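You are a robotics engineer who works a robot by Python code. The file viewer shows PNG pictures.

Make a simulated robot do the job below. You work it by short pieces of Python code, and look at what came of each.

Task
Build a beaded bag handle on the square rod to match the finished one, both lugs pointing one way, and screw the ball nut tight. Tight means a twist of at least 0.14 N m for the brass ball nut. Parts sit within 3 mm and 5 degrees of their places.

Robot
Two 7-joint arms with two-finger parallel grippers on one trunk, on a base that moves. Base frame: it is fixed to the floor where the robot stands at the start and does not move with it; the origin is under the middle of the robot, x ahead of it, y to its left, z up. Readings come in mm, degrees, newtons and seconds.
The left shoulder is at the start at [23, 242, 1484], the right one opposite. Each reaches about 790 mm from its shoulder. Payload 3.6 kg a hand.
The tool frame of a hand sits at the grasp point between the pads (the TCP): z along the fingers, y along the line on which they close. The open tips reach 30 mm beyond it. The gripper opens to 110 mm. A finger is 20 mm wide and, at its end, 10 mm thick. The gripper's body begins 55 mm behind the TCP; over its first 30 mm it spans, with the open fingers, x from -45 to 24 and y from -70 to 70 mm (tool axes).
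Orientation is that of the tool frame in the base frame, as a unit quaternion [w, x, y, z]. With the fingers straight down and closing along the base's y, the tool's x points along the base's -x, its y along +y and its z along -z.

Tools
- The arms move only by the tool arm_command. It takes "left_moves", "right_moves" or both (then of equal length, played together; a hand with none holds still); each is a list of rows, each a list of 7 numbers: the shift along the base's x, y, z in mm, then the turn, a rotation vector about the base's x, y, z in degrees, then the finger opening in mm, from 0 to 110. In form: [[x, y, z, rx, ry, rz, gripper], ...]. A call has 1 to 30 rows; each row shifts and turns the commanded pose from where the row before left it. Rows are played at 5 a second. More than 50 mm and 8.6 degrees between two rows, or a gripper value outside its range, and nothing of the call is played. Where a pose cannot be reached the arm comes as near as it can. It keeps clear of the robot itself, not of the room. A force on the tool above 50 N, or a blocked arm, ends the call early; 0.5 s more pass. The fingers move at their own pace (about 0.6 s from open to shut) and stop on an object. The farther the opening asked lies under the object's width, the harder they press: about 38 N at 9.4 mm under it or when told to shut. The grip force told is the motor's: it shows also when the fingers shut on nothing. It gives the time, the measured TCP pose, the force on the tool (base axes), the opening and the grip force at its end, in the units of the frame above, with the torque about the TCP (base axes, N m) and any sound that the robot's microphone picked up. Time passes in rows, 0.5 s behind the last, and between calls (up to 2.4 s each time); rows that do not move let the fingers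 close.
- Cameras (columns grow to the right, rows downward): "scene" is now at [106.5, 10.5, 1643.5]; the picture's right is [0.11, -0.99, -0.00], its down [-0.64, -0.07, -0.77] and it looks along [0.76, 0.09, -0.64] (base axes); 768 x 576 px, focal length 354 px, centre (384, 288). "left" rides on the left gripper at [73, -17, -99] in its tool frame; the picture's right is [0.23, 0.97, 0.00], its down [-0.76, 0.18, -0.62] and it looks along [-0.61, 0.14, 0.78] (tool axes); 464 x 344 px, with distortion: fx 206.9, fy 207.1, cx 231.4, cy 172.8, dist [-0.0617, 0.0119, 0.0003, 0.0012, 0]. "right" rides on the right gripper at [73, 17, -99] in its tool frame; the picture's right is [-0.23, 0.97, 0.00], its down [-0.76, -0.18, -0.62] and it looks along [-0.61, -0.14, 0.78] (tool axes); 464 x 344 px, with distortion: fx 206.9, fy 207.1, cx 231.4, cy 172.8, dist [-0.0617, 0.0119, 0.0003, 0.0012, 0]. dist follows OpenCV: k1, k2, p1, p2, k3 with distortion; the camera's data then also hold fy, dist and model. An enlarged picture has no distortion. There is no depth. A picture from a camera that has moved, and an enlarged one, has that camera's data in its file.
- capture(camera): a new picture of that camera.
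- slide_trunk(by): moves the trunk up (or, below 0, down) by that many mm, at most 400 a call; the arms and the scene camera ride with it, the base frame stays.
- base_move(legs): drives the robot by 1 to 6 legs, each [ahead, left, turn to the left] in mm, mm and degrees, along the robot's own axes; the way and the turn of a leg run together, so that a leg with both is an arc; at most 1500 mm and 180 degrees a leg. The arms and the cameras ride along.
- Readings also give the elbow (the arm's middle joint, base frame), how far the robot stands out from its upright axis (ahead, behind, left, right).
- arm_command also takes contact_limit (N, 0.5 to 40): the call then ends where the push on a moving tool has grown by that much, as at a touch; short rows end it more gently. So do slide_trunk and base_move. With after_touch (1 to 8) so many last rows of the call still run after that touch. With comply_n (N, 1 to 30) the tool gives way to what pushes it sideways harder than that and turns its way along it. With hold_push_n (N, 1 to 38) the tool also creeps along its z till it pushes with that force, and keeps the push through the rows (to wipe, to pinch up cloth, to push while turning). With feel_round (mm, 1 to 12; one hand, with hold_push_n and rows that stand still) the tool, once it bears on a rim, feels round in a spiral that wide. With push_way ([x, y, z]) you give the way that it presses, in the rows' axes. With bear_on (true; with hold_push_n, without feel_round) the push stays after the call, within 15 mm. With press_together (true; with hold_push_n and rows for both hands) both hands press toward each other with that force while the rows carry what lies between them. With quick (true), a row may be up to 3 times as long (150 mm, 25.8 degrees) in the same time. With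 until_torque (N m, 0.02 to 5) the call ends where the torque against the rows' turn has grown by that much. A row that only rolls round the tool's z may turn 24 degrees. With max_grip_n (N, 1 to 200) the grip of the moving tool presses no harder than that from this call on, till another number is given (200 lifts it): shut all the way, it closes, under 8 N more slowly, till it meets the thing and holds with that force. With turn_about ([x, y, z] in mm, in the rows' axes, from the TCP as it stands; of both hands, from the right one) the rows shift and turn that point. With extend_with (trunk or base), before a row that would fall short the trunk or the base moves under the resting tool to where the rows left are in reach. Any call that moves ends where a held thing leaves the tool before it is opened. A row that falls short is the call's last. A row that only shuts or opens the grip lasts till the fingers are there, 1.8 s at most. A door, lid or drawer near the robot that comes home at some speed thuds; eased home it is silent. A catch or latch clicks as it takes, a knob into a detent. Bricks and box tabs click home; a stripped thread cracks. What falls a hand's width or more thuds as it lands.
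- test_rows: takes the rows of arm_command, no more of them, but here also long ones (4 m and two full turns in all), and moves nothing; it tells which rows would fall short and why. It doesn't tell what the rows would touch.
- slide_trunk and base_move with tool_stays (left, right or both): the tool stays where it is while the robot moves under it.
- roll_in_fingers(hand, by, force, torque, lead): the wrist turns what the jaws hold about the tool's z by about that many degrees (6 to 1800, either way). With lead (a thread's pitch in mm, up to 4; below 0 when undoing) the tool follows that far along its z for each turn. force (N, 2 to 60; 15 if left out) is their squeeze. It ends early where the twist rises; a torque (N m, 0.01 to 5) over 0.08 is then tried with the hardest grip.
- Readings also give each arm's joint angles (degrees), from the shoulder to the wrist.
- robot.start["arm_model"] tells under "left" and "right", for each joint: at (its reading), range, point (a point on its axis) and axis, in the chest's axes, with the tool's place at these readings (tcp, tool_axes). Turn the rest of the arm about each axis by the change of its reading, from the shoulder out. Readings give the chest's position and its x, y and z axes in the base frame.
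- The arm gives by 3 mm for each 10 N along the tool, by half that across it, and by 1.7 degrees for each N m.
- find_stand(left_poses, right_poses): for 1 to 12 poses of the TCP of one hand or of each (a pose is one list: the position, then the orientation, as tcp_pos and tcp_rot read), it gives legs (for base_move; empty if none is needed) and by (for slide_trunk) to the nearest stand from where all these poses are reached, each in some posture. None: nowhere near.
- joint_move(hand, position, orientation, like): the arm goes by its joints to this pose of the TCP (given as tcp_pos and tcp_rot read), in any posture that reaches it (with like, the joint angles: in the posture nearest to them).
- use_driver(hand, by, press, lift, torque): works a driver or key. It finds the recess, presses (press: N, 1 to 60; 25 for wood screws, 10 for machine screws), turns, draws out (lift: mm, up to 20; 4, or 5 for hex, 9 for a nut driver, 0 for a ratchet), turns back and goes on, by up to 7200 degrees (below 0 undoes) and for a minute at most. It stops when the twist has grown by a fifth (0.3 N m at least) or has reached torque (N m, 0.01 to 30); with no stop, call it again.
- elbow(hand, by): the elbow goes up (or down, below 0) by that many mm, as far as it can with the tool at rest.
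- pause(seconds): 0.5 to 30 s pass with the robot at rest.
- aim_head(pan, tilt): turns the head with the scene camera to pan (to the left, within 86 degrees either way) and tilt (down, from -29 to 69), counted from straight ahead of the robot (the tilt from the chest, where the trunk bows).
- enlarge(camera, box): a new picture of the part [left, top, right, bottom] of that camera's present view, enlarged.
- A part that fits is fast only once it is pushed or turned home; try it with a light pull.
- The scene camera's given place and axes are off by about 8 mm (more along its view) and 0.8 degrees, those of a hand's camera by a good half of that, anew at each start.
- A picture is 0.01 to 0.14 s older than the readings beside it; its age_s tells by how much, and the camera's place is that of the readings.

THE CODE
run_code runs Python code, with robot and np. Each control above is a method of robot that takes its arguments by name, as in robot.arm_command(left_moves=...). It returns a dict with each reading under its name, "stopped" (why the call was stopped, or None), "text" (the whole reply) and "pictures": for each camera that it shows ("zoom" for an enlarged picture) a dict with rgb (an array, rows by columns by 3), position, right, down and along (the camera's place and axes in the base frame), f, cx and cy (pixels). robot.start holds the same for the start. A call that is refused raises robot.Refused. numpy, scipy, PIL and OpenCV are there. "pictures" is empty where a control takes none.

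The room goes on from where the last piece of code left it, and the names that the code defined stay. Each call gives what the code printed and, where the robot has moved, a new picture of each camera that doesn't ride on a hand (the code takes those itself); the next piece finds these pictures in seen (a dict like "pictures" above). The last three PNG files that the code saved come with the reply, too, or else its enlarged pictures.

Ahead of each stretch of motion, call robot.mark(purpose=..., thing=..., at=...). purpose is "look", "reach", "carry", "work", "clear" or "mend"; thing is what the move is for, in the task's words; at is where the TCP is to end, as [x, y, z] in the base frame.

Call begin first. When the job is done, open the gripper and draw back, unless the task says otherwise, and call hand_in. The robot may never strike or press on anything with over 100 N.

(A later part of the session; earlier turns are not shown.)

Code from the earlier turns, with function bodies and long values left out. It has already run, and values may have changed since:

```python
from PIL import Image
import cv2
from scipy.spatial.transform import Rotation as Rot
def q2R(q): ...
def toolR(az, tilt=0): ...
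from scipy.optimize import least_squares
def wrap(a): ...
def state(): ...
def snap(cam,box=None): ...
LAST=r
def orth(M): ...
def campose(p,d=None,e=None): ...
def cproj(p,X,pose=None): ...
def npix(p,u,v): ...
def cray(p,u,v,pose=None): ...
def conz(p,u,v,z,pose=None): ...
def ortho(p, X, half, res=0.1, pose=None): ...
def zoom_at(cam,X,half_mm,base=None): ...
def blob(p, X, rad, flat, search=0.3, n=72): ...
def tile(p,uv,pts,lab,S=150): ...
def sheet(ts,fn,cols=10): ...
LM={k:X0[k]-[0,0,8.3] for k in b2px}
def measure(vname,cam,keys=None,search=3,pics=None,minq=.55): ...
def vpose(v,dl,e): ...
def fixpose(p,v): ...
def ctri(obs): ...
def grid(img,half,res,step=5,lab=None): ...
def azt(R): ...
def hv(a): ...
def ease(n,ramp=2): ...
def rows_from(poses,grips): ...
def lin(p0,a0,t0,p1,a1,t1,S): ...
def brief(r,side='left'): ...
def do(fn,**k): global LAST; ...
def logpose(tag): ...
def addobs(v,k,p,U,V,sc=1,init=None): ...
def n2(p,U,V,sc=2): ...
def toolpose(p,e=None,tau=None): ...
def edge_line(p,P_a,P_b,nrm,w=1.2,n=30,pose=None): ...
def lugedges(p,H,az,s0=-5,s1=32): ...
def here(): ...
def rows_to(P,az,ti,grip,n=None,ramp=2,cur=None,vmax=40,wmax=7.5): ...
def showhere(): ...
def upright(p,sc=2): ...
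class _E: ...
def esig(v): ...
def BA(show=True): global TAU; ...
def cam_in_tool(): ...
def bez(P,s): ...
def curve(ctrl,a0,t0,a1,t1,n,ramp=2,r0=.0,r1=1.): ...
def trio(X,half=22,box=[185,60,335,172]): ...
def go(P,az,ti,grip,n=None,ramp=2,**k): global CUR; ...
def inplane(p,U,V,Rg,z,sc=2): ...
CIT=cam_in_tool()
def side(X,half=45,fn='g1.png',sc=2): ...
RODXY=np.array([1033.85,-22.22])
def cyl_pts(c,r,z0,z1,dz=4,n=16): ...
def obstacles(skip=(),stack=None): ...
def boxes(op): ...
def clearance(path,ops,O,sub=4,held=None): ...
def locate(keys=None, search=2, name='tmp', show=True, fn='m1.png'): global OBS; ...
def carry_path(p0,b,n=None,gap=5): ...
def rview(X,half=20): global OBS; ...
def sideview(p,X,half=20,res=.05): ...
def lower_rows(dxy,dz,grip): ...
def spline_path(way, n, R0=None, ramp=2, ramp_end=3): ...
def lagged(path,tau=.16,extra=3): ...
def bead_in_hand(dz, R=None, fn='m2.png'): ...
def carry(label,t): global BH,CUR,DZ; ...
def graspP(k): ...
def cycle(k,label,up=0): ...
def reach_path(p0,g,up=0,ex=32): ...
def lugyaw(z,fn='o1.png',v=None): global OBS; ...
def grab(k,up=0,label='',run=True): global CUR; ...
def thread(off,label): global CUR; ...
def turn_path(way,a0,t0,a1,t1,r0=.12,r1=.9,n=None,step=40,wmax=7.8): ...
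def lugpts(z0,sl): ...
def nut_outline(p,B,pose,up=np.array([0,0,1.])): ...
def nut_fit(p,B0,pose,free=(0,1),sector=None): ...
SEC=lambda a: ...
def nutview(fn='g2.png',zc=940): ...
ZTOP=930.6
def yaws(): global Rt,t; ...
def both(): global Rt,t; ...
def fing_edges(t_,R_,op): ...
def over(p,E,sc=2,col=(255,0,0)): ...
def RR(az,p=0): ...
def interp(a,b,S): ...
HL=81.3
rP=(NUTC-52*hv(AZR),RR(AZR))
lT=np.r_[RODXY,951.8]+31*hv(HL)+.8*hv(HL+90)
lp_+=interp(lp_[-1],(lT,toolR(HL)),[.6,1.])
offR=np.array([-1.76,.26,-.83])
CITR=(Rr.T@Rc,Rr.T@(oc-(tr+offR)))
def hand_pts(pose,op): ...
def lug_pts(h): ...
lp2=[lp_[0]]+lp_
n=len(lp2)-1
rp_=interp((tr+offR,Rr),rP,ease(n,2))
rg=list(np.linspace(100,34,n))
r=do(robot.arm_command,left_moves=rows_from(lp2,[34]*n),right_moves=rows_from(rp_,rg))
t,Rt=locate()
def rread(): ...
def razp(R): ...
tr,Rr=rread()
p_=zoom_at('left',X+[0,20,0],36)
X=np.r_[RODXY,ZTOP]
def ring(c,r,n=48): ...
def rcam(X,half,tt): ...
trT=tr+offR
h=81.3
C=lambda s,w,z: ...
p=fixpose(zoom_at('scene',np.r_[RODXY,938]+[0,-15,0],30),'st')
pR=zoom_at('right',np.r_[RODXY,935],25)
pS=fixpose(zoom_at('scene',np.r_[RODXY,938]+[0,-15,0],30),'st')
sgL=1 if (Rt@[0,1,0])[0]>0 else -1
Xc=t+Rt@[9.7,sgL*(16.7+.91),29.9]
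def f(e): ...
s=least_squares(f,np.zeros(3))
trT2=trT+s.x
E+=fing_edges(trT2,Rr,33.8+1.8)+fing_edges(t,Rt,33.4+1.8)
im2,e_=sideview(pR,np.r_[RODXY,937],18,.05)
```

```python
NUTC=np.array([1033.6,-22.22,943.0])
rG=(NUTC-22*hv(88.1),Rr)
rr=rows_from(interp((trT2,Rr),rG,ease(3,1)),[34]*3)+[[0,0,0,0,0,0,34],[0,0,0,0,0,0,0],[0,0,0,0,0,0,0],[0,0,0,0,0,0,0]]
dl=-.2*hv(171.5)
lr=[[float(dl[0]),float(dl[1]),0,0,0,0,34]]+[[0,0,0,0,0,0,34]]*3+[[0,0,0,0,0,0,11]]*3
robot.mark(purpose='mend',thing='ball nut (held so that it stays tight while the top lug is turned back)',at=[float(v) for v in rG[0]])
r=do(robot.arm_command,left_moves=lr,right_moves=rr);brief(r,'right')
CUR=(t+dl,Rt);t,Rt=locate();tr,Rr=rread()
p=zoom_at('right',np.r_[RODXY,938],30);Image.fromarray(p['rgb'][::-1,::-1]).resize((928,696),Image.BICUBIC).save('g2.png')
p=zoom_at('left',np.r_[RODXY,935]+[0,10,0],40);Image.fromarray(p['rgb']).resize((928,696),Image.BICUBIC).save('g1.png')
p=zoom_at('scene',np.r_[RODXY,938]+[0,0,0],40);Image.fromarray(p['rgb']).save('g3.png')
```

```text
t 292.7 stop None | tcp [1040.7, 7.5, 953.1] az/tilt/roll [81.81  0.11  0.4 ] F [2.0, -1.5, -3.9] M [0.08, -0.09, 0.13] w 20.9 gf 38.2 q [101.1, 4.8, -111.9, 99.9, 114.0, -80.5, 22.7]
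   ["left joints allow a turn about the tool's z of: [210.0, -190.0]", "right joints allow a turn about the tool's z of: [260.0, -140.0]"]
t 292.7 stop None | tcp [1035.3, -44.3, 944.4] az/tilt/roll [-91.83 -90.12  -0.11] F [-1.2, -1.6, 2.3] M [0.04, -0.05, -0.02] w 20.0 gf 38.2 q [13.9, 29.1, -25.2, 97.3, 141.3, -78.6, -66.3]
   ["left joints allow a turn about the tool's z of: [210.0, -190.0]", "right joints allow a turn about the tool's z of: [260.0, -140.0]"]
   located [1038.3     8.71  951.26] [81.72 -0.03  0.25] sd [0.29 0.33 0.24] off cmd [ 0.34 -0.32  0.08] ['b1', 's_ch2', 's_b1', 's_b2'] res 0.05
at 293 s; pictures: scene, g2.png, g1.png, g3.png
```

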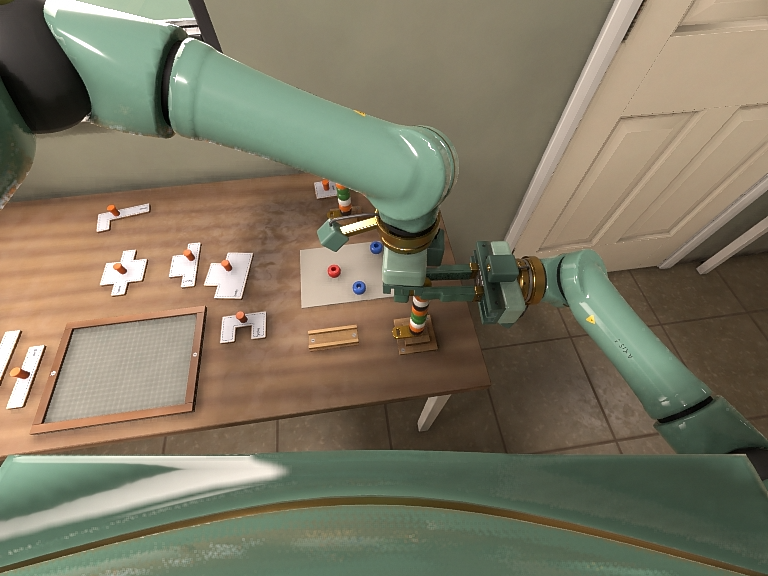

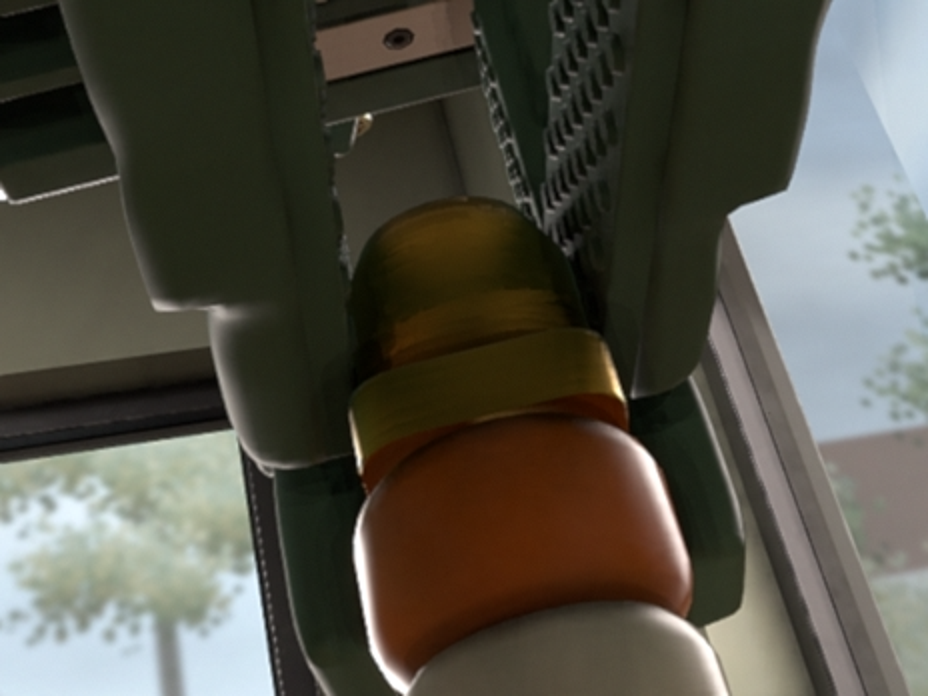

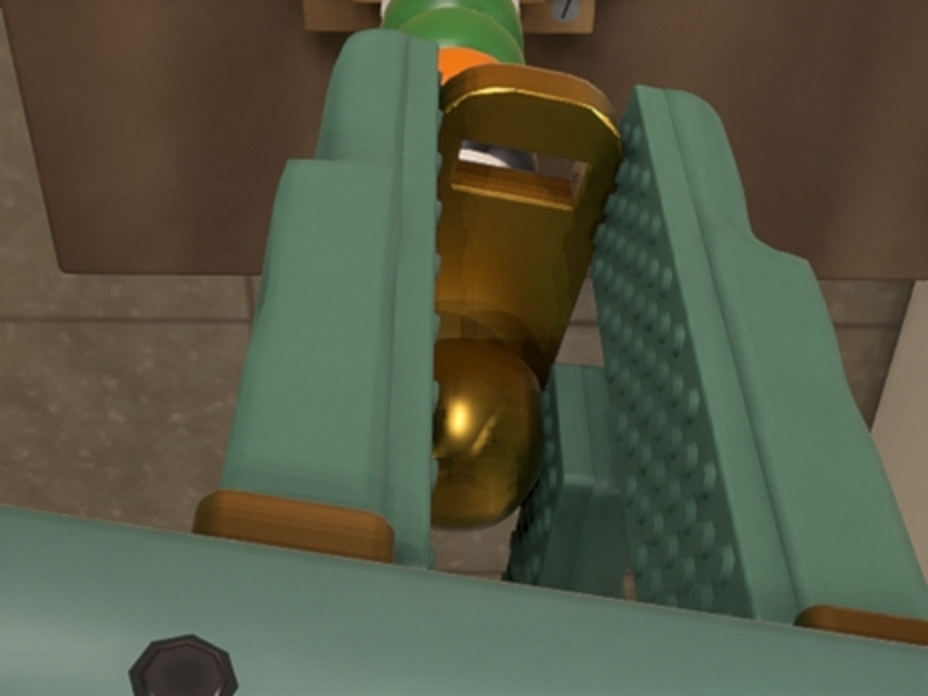

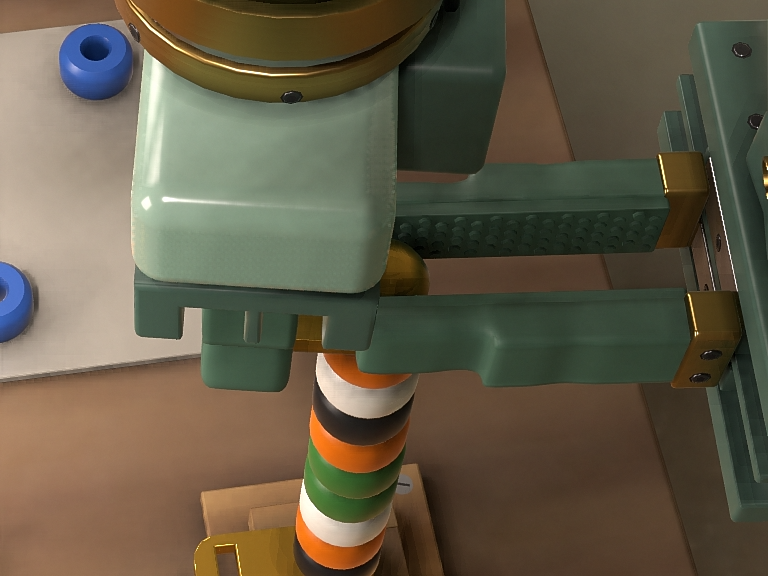

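```python
piv=np.array([1033.55,-22.2,927.6])
def tw(side,tt):
    F=np.array(LAST[side+'_force']);M=np.array(LAST[side+'_moment']);return M[2]+np.cross((tt-piv)/1000,F)[2]
print('twist before L %.3f R %.3f'%(tw('left',t),tw('right',rG[0])))
ang=94.4-azt(Rt)[0];S=np.diff(ease(8,1))
Rq=Rot.from_rotvec([0,0,np.radians(ang)]).as_matrix();tE=piv+Rq@(t-piv)
robot.mark(purpose='mend',thing='top lug (turned back to point like the lower lug)',at=[float(v) for v in tE])
r=do(robot.arm_command,left_moves=[[0,0,0,0,0,float(ang*s_),11] for s_ in S],turn_about=[float(v) for v in piv-t],until_torque=.5);brief(r,'right')
CUR=(tE,Rq@Rt);t,Rt=locate()
print('twist after L %.3f R %.3f'%(tw('left',t),tw('right',rG[0])))
both()
p=zoom_at('right',np.r_[RODXY,938],30);Image.fromarray(p['rgb'][::-1,::-1]).resize((928,696),Image.BICUBIC).save('g2.png')
```

```text
twist before L 0.061 R -0.045
t 294.5 stop None | tcp [1033.6, 7.9, 952.8] az/tilt/roll [93.65  0.15  0.33] F [1.7, -1.4, 0.9] M [0.06, -0.03, -0.08] w 20.8 gf 38.0 q [102.8, 3.9, -113.6, 101.1, 114.3, -78.4, 35.3]
   ["left joints allow a turn about the tool's z of: [220.0, -180.0]"]
t 294.5 stop None | tcp [1035.1, -44.4, 944.4] az/tilt/roll [-91.6  -90.23   0.  ] F [-3.5, -0.6, 0.2] M [0.06, -0.03, 0.24] w 19.9 gf 38.4 q [14.1, 29.2, -25.4, 97.0, 141.7, -79.0, -66.1]
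   ["left joints allow a turn about the tool's z of: [220.0, -180.0]"]
   located [1032.06    9.17  951.47] [93.01  0.12  0.23] sd [0.2  0.28 0.22] off cmd [0.66 0.17 0.21] ['b1', 'r', 's_ch2', 's_b1', 's_b2', 's_m1'] res 0.09
twist after L -0.131 R 0.163
   located [1032.05    9.19  951.48] [93.01  0.11  0.23] sd [0.2  0.28 0.22] off cmd [0.65 0.19 0.21] ['b1', 'r', 's_ch2', 's_b1', 's_b2', 's_m1'] res 0.08
low [[1.79, 3.57, 0.73], [1.71, 3.78, 0.9]]
top [[0.57, 1.09, 0.2], [-0.05, 0.87, 0.73]]
at 294 s; pictures: scene, m1.png, g1.png, g2.png
```

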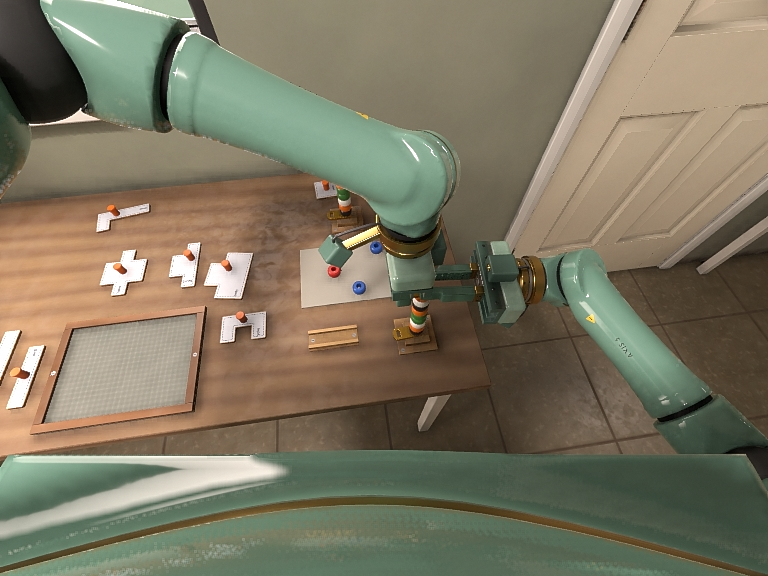

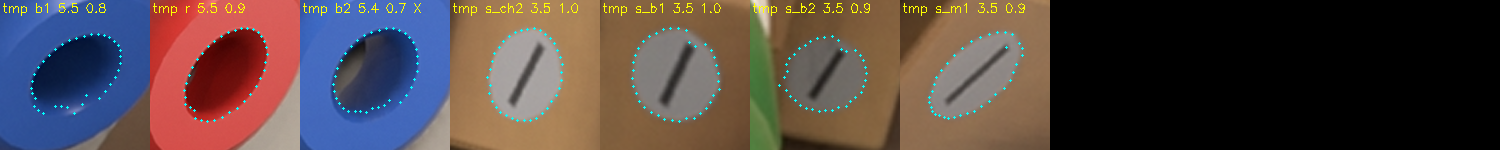

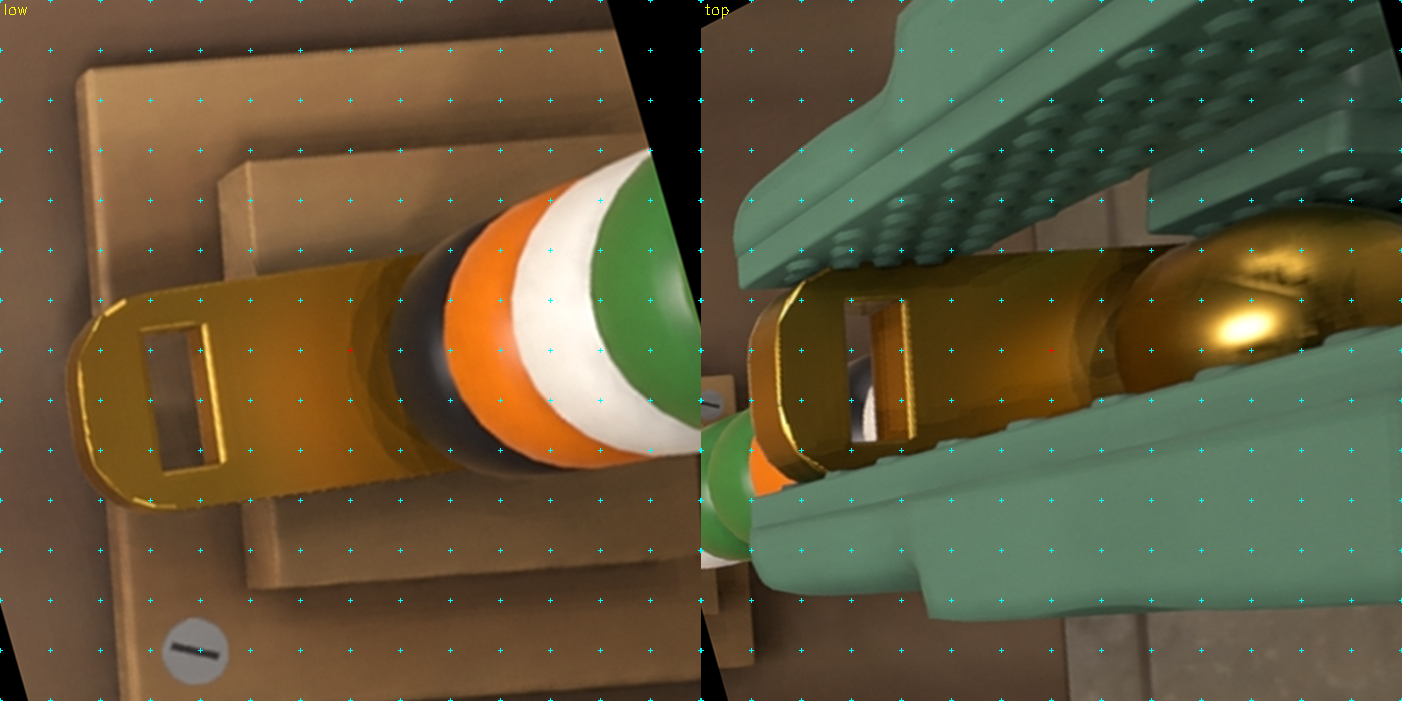

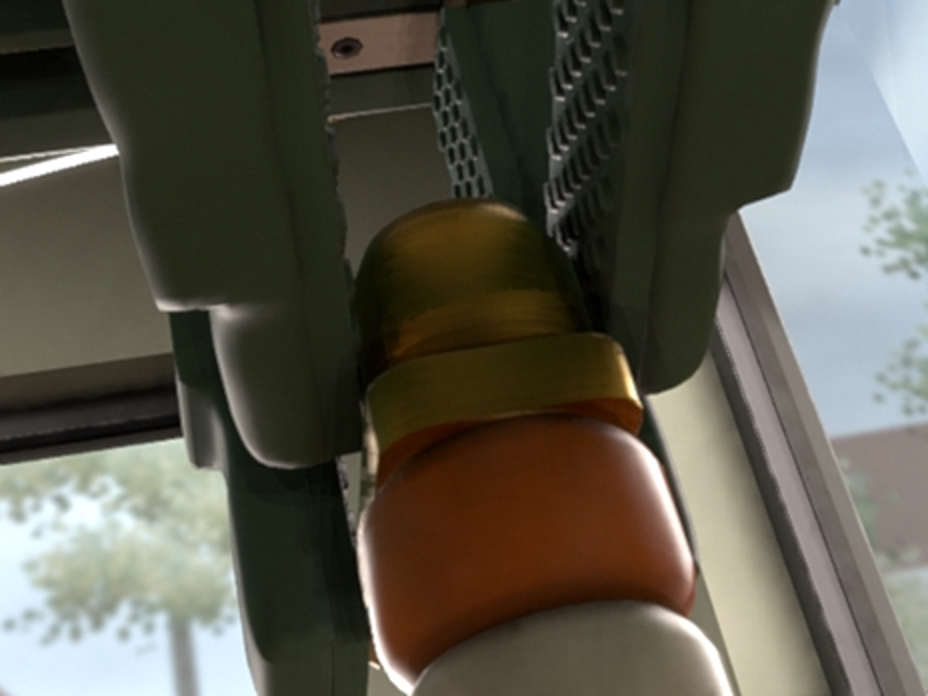

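```python
r=do(robot.pause,seconds=.6);brief(r,'right')
print('twist L %.3f R %.3f'%(tw('left',t),tw('right',rG[0])))
def about(pose,a,c=NUTC):
    Q=Rot.from_rotvec([0,0,np.radians(a)]).as_matrix();return (c+Q@(pose[0]-c),Q@pose[1])
Lp={'L':hand_pts((t,Rt),21)}
for a in (0,-10,-15,-20,-25,10,20):
    print(a,clearance([about(rG,a),about(rG,a)],20,Lp,sub=1),clearance([about(rG,a),about(rG,a)],28,Lp,sub=1))
print(robot.test_rows(right_moves=rows_from([about(rG,a) for a in np.linspace(0,-20,11)],[0]*10))['text'])
```

```text
t 295.1 stop None | tcp [1033.1, 7.9, 952.9] az/tilt/roll [94.46  0.23  0.41] F [3.6, -0.5, 0.3] M [0.02, -0.01, -0.02] w 20.8 gf 38.5 q [102.9, 3.9, -113.7, 101.2, 114.3, -78.3, 36.1]
t 295.1 stop None | tcp [1034.9, -44.4, 944.4] az/tilt/roll [-91.72 -90.34   0.01] F [-3.9, -0.3, 2.4] M [-0.03, -0.05, 0.16] w 19.9 gf 37.8 q [14.0, 29.2, -25.3, 97.2, 141.6, -78.8, -66.2]
twist L -0.132 R 0.074
0 {'L': (9.8, 1, 0)} {'L': (9.8, 1, 0)}
-10 {'L': (6.4, 1, 0)} {'L': (6.0, 1, 0)}
-15 {'L': (5.1, 1, 0)} {'L': (3.9, 1, 0)}
-20 {'L': (4.6, 1, 0)} {'L': (1.7, 1, 0)}
-25 {'L': (3.7, 1, 0)} {'L': (1.0, 1, 0)}
10 {'L': (9.7, 1, 1)} {'L': (9.7, 1, 1)}
20 {'L': (6.3, 1, 1)} {'L': (5.8, 1, 1)}
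every row is in reach
at 295 s; pictures: scene
```

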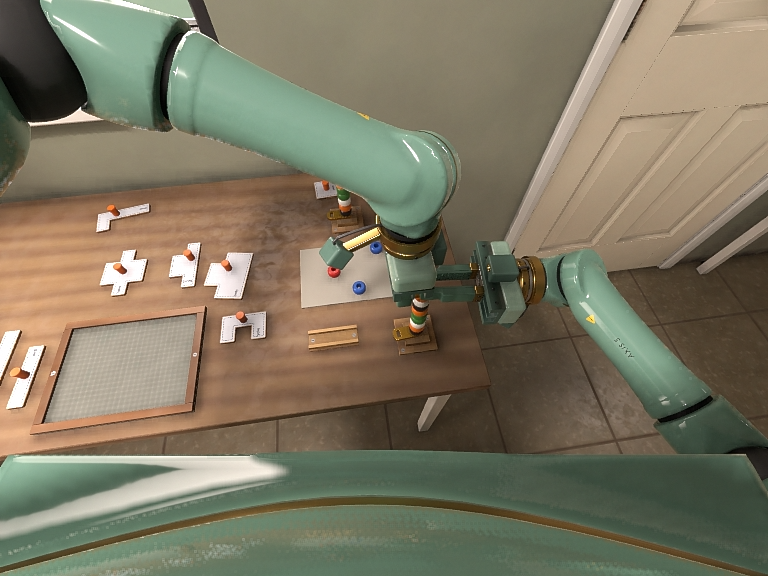

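```python
robot.mark(purpose='work',thing='ball nut (tightened with the top lug held)',at=[float(v) for v in about(rG,-14)[0]])
az0=razp(rread()[1])[0]
r=do(robot.arm_command,right_moves=[[0,0,0,0,0,-2.,0]]*7,turn_about=[float(v) for v in NUTC-rG[0]],until_torque=.18);brief(r,'right')
da=razp(rread()[1])[0]-az0;rG2=about(rG,da);print('turned',da)
print('twist L %.3f R %.3f'%(tw('left',t),tw('right',rG2[0])))
both()
p=zoom_at('right',np.r_[RODXY,938],30);Image.fromarray(p['rgb'][::-1,::-1]).resize((928,696),Image.BICUBIC).save('g2.png')
```

```text
t 296.7 stop None | tcp [1033.1, 7.8, 953.3] az/tilt/roll [94.46  0.15  0.33] F [3.8, -0.4, -0.6] M [0.02, 0.02, 0.1] w 20.8 gf 37.8 q [102.9, 3.9, -113.6, 101.1, 114.4, -78.3, 36.0]
   ["right joints allow a turn about the tool's z of: [270.0, -120.0]"]
t 296.7 stop None | tcp [1029.2, -44.0, 944.2] az/tilt/roll [-105.69  -89.81    0.15] F [-2.8, -0.1, 1.1] M [0.02, -0.05, 0.04] w 19.2 gf 37.9 q [3.0, 27.7, -19.5, 107.5, 128.6, -62.5, -68.0]
   ["right joints allow a turn about the tool's z of: [270.0, -120.0]"]
turned -13.969999999999999
twist L -0.019 R -0.019
   located [1031.7     8.93  952.07] [94.46  0.07  0.24] sd [0.2  0.29 0.22] off cmd [ 0.3  -0.07  0.81] ['r', 'b2', 's_ch2', 's_b1', 's_b2', 's_m1'] res 0.08
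low [[0.91, 2.37, 0.93], [0.83, 2.38, 1.0]]
top [[0.09, -0.08, 0.23], [-0.27, 0.06, 0.43]]
at 297 s; pictures: scene, m1.png, g1.png, g2.png
```

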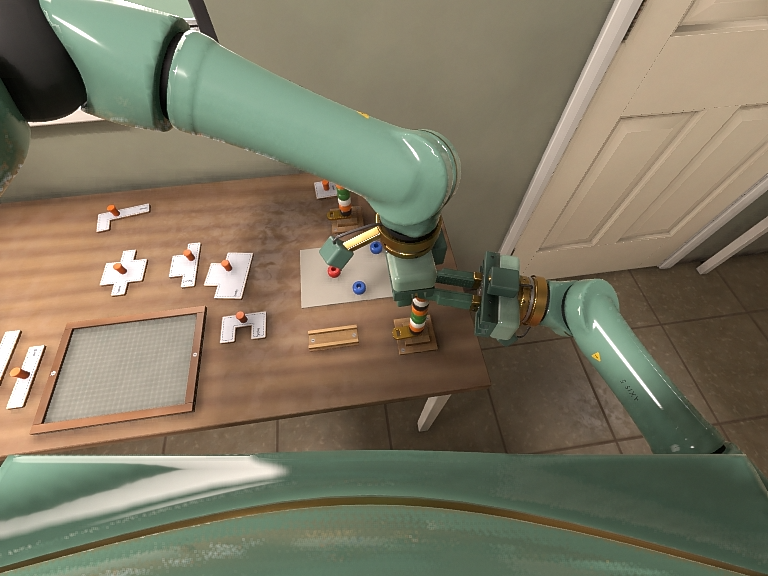

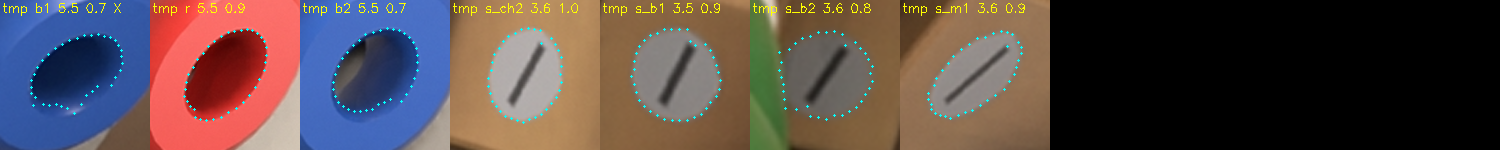

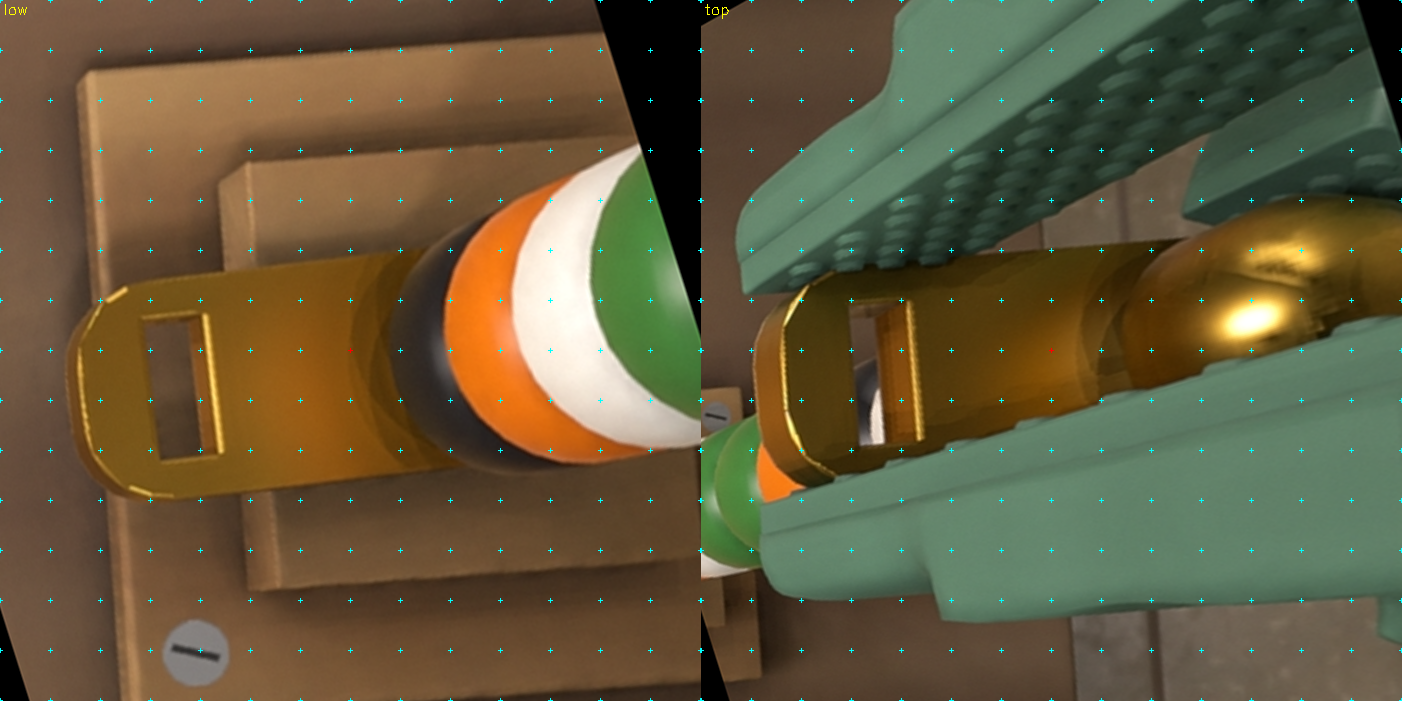

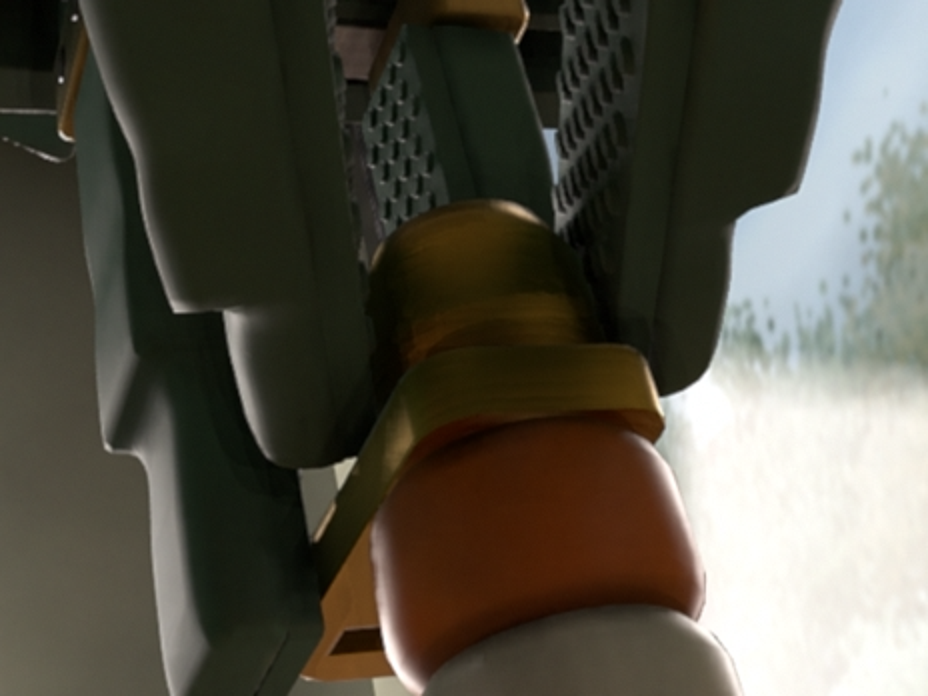

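```python
def avg(cam,X,half,n=6):
    base=snap(cam);P=[zoom_at(cam,X,half,base) for i in range(n)];p=P[0];A=np.mean([q['rgb'].astype(np.float32) for q in P],0);print(cam,'sd between frames',np.std([q['rgb'].astype(float) for q in P],0).mean().round(2),p['f']);p['A']=A;return p
def enh(A,s=6,g=6):
    L=np.log(A.sum(2)+12);H=cv2.GaussianBlur(L,(0,0),.8)-cv2.GaussianBlur(L,(0,0),s);return np.clip(128+H*g*255,0,255).astype(np.uint8)
aL=avg('left',np.r_[RODXY,943],12);aR=avg('right',np.r_[RODXY,941],12)
def crop(p,X,h):
    u,v=cproj(p,X).astype(int);return p['A'][max(v-h,0):v+h,max(u-h,0):u+h]
aL['Rfix'],aL['ofix']=Rt@CIT[0],t+Rt@CIT[1]
for nm,c in(('g1.png',crop(aL,np.r_[RODXY,942],115)),('g2.png',crop(aR,np.r_[RODXY,940],130)[::-1,::-1])):
    a=(255*(c/255)**.6).astype(np.uint8);e=np.repeat(enh(c,4,4)[...,None],3,2)
    Image.fromarray(cv2.resize(np.hstack([a,e]),None,fx=3.3,fy=3.3,interpolation=cv2.INTER_CUBIC)).save(nm)
```

```text
left sd between frames 3.3 1233.5
right sd between frames 2.36 1232.1
at 297 s; pictures: g1.png, g2.png
```

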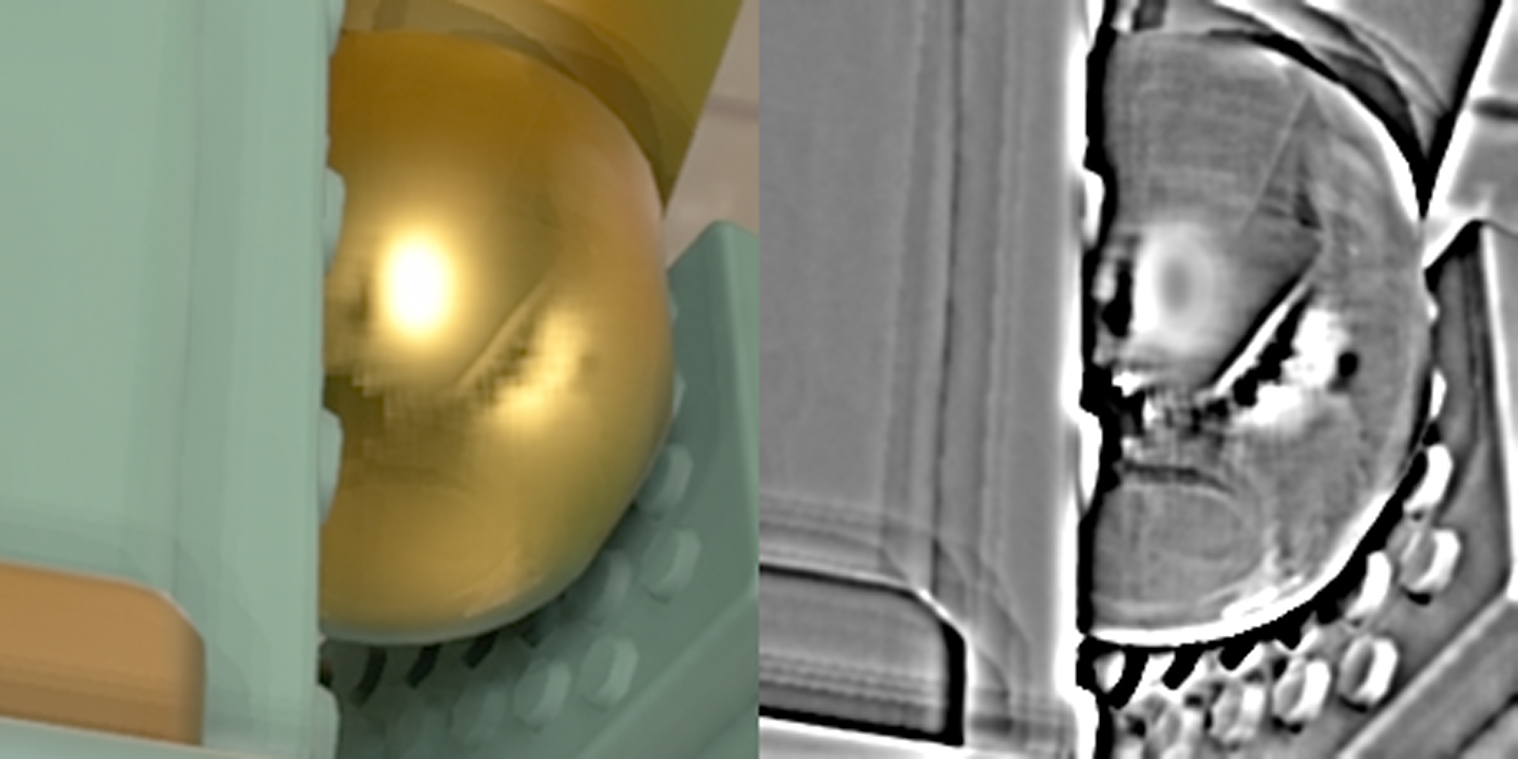

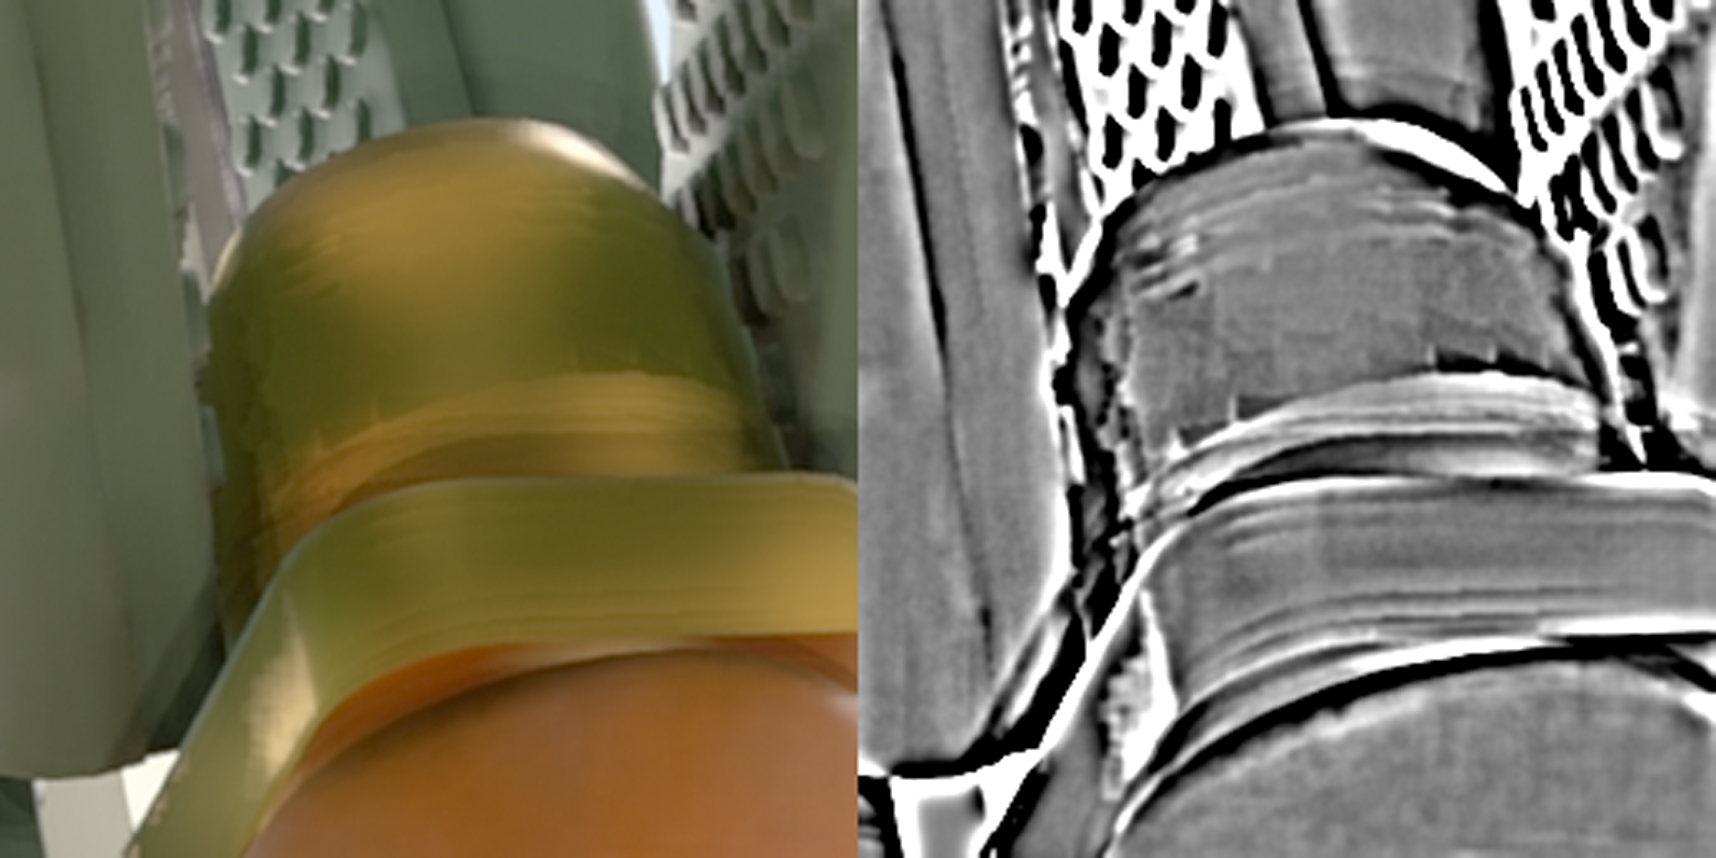

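```python
aR0,aL0=aR,aL
print(robot.test_rows(right_moves=rows_from([about(rG2,a) for a in np.linspace(0,-8,5)],[0]*4))['text'],clearance([about(rG2,-8)]*2,20,{'L':hand_pts((t,Rt),21)},sub=1))
robot.mark(purpose='work',thing='ball nut (tightened with the top lug held)',at=[float(v) for v in about(rG2,-8)[0]])
az0=razp(rread()[1])[0]
r=do(robot.arm_command,right_moves=[[0,0,0,0,0,-2.,0]]*4,turn_about=[float(v) for v in NUTC-rG2[0]],until_torque=.24);brief(r,'right')
da=razp(rread()[1])[0]-az0;rG3=about(rG2,da);print('turned',da)
print('twist L %.3f R %.3f'%(tw('left',t),tw('right',rG3[0])))
aL=avg('left',np.r_[RODXY,943],12);aR=avg('right',np.r_[RODXY,941],12)
def warp_to(p,q):
    # q's averaged picture as seen in p's pixel grid (same camera on the hand)
    Rp,_=campose(p);Rq,_=campose(q)
    Rp=p['hR'].T@Rp;Rq=q['hR'].T@Rq
    K=lambda z:np.array([[z['f'],0,z['cx']],[0,z['f'],z['cy']],[0,0,1]])
    H=K(p)@Rp.T@Rq@np.linalg.inv(K(q));return cv2.warpPerspective(q['A'],H,p['A'].shape[1::-1],flags=cv2.INTER_CUBIC)
aR0['hR']=Rot.from_rotvec([0,0,np.radians(-da)]).as_matrix()@rread()[1];aR['hR']=rread()[1]
u,v=cproj(aR0,np.r_[RODXY,940]).astype(int);cs=[A[max(v-130,0):v+130,u-130:u+130][::-1,::-1] for A in(aR0['A'],warp_to(aR0,aR))]
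Image.fromarray(cv2.resize(np.hstack([enh(c,4,4) for c in cs]),None,fx=3.3,fy=3.3,interpolation=cv2.INTER_CUBIC)).save('g2.png')
u,v=cproj(aL0,np.r_[RODXY,942]).astype(int);cl=[A[max(v-115,0):v+115,u-115:u+115] for A in(aL0['A'],aL['A'])]
Image.fromarray(cv2.resize(np.hstack([enh(c,4,4) for c in cl]),None,fx=3.3,fy=3.3,interpolation=cv2.INTER_CUBIC)).save('g3.png')
both()
```

```text
every row is in reach {'L': (4.2, 1, 0)}
t 297.9 stop None | tcp [1033.1, 7.6, 953.2] az/tilt/roll [94.3   0.23  0.41] F [2.6, -1.2, 0.6] M [0.0, -0.05, -0.06] w 20.8 gf 37.8 q [102.9, 3.9, -113.6, 101.2, 114.3, -78.3, 35.9]
   ["right joints allow a turn about the tool's z of: [280.0, -120.0]"]
t 297.9 stop None | tcp [1024.8, -43.3, 944.6] az/tilt/roll [-113.72  -90.09   -0.16] F [-2.7, 0.6, 2.1] M [-0.06, -0.02, 0.15] w 18.5 gf 37.9 q [-3.0, 25.4, -17.0, 112.2, 121.0, -54.1, -69.3]
   ["right joints allow a turn about the tool's z of: [280.0, -120.0]"]
turned -8.030000000000001
twist L -0.139 R 0.090
left sd between frames 4.16 1234.9
right sd between frames 2.01 1232.1
   located [1031.23    8.87  951.81] [94.18  0.06  0.33] sd [0.19 0.29 0.22] off cmd [-0.18 -0.13  0.54] ['r', 'b2', 's_ch2', 's_b1', 's_b2', 's_m1'] res 0.06
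low [[0.66, 1.01, 1.0], [0.61, 1.08, 0.93]]
top [[1.82, 6.34, 0.53], [0.27, 0.22, 0.33]]
at 298 s; pictures: scene, g3.png, m1.png, g1.png
```

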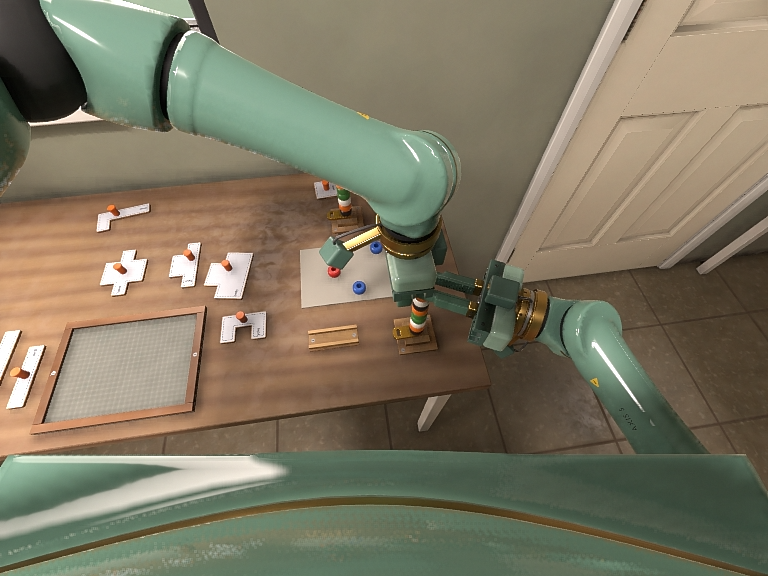

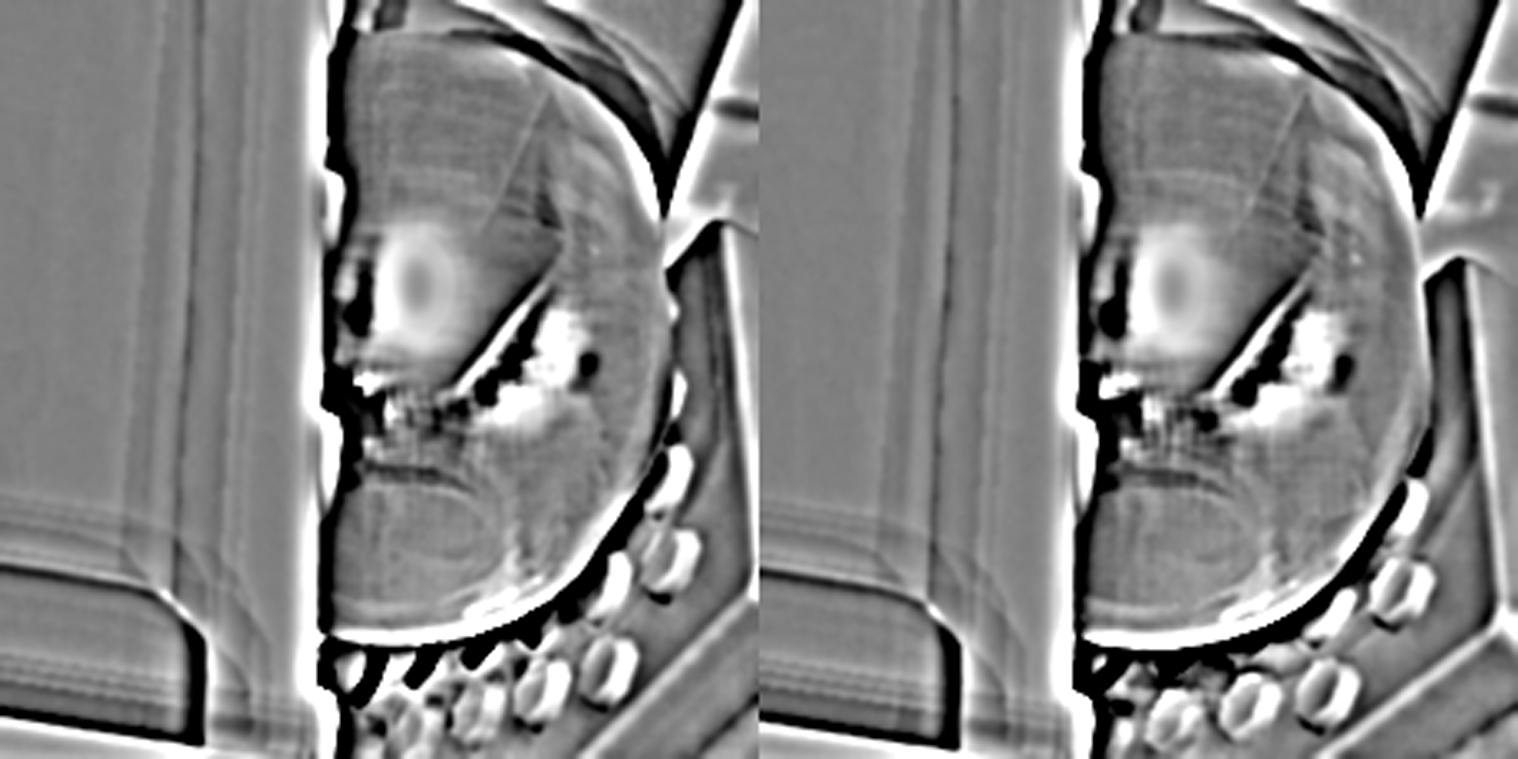

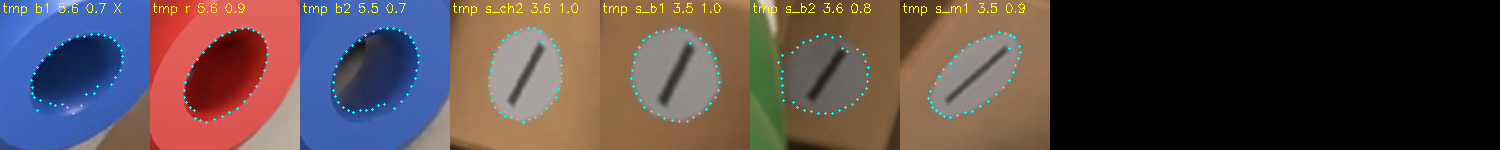

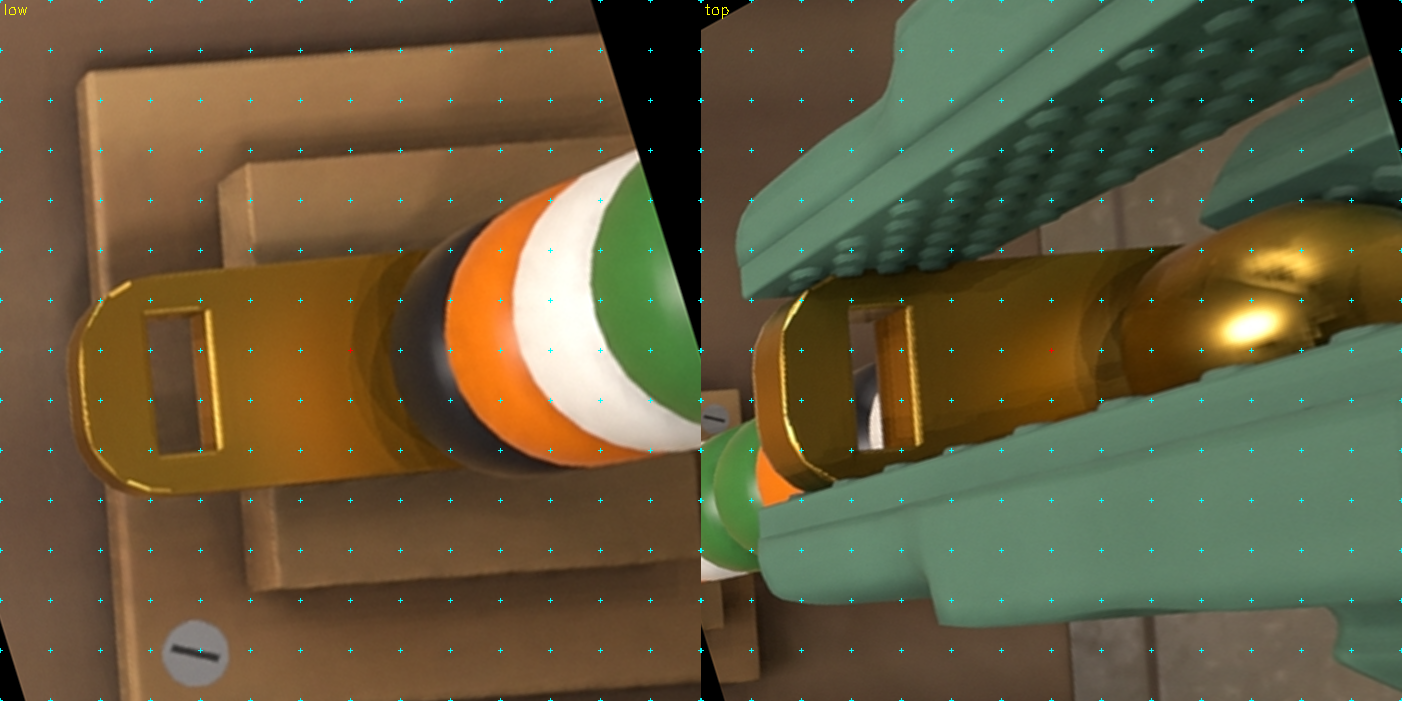

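View /tmp/nonexistent.png

```text
The path /tmp/nonexistent.png does not exist. Please provide a valid path.
```

```python
Image.fromarray(cv2.resize(np.hstack([enh(c,4,4) for c in cs]),None,fx=3.3,fy=3.3,interpolation=cv2.INTER_CUBIC)).save('g2.png')
Image.fromarray(cv2.resize(np.hstack([(255*(c.clip(0,255)/255)**.6).astype(np.uint8) for c in cs]),None,fx=3.3,fy=3.3,interpolation=cv2.INTER_CUBIC)).save('g3.png')
print(LAST['text'])
```

```text
clock: 297.9
left_tcp_pos: [1033.1, 7.6, 953.2]
left_tcp_rot: [0.001, 0.68, 0.733, 0.004]
left_force: [2.6, -1.2, 0.6]
left_moment: [0.0, -0.05, -0.06]
left_grip_width: 20.8
left_gripper_force: 37.8
left_joint angles: [102.9, 3.9, -113.6, 101.2, 114.3, -78.3, 35.9]
left_elbow: [1044.5, 272.4, 1260.3]
right_tcp_pos: [1024.8, -43.3, 944.6]
right_tcp_rot: [0.593, -0.387, 0.591, 0.386]
right_force: [-2.7, 0.6, 2.1]
right_moment: [-0.06, -0.02, 0.15]
right_grip_width: 18.5
right_gripper_force: 37.9
right_joint angles: [-3.0, 25.4, -17.0, 112.2, 121.0, -54.1, -69.3]
right_elbow: [671.7, -308.3, 948.5]
right joints allow a turn about the tool's z of: [280.0, -120.0]
trunk travel left (down, up): [-350.0, 413.0]
robot x, y, heading: [659.3, 62.4, -3.9]
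stands out: [442.0, 315.0, 308.0, 438.0]
chest position: [698.4, 60.1, 1235.8]
chest axes: [[0.9919, -0.0689, -0.1071], [0.0693, 0.9976, 0.0002], [0.1068, -0.0077, 0.9942]]
head pan, tilt: [-0.1, 59.9]
at 298 s; pictures: g2.png, g3.png
```

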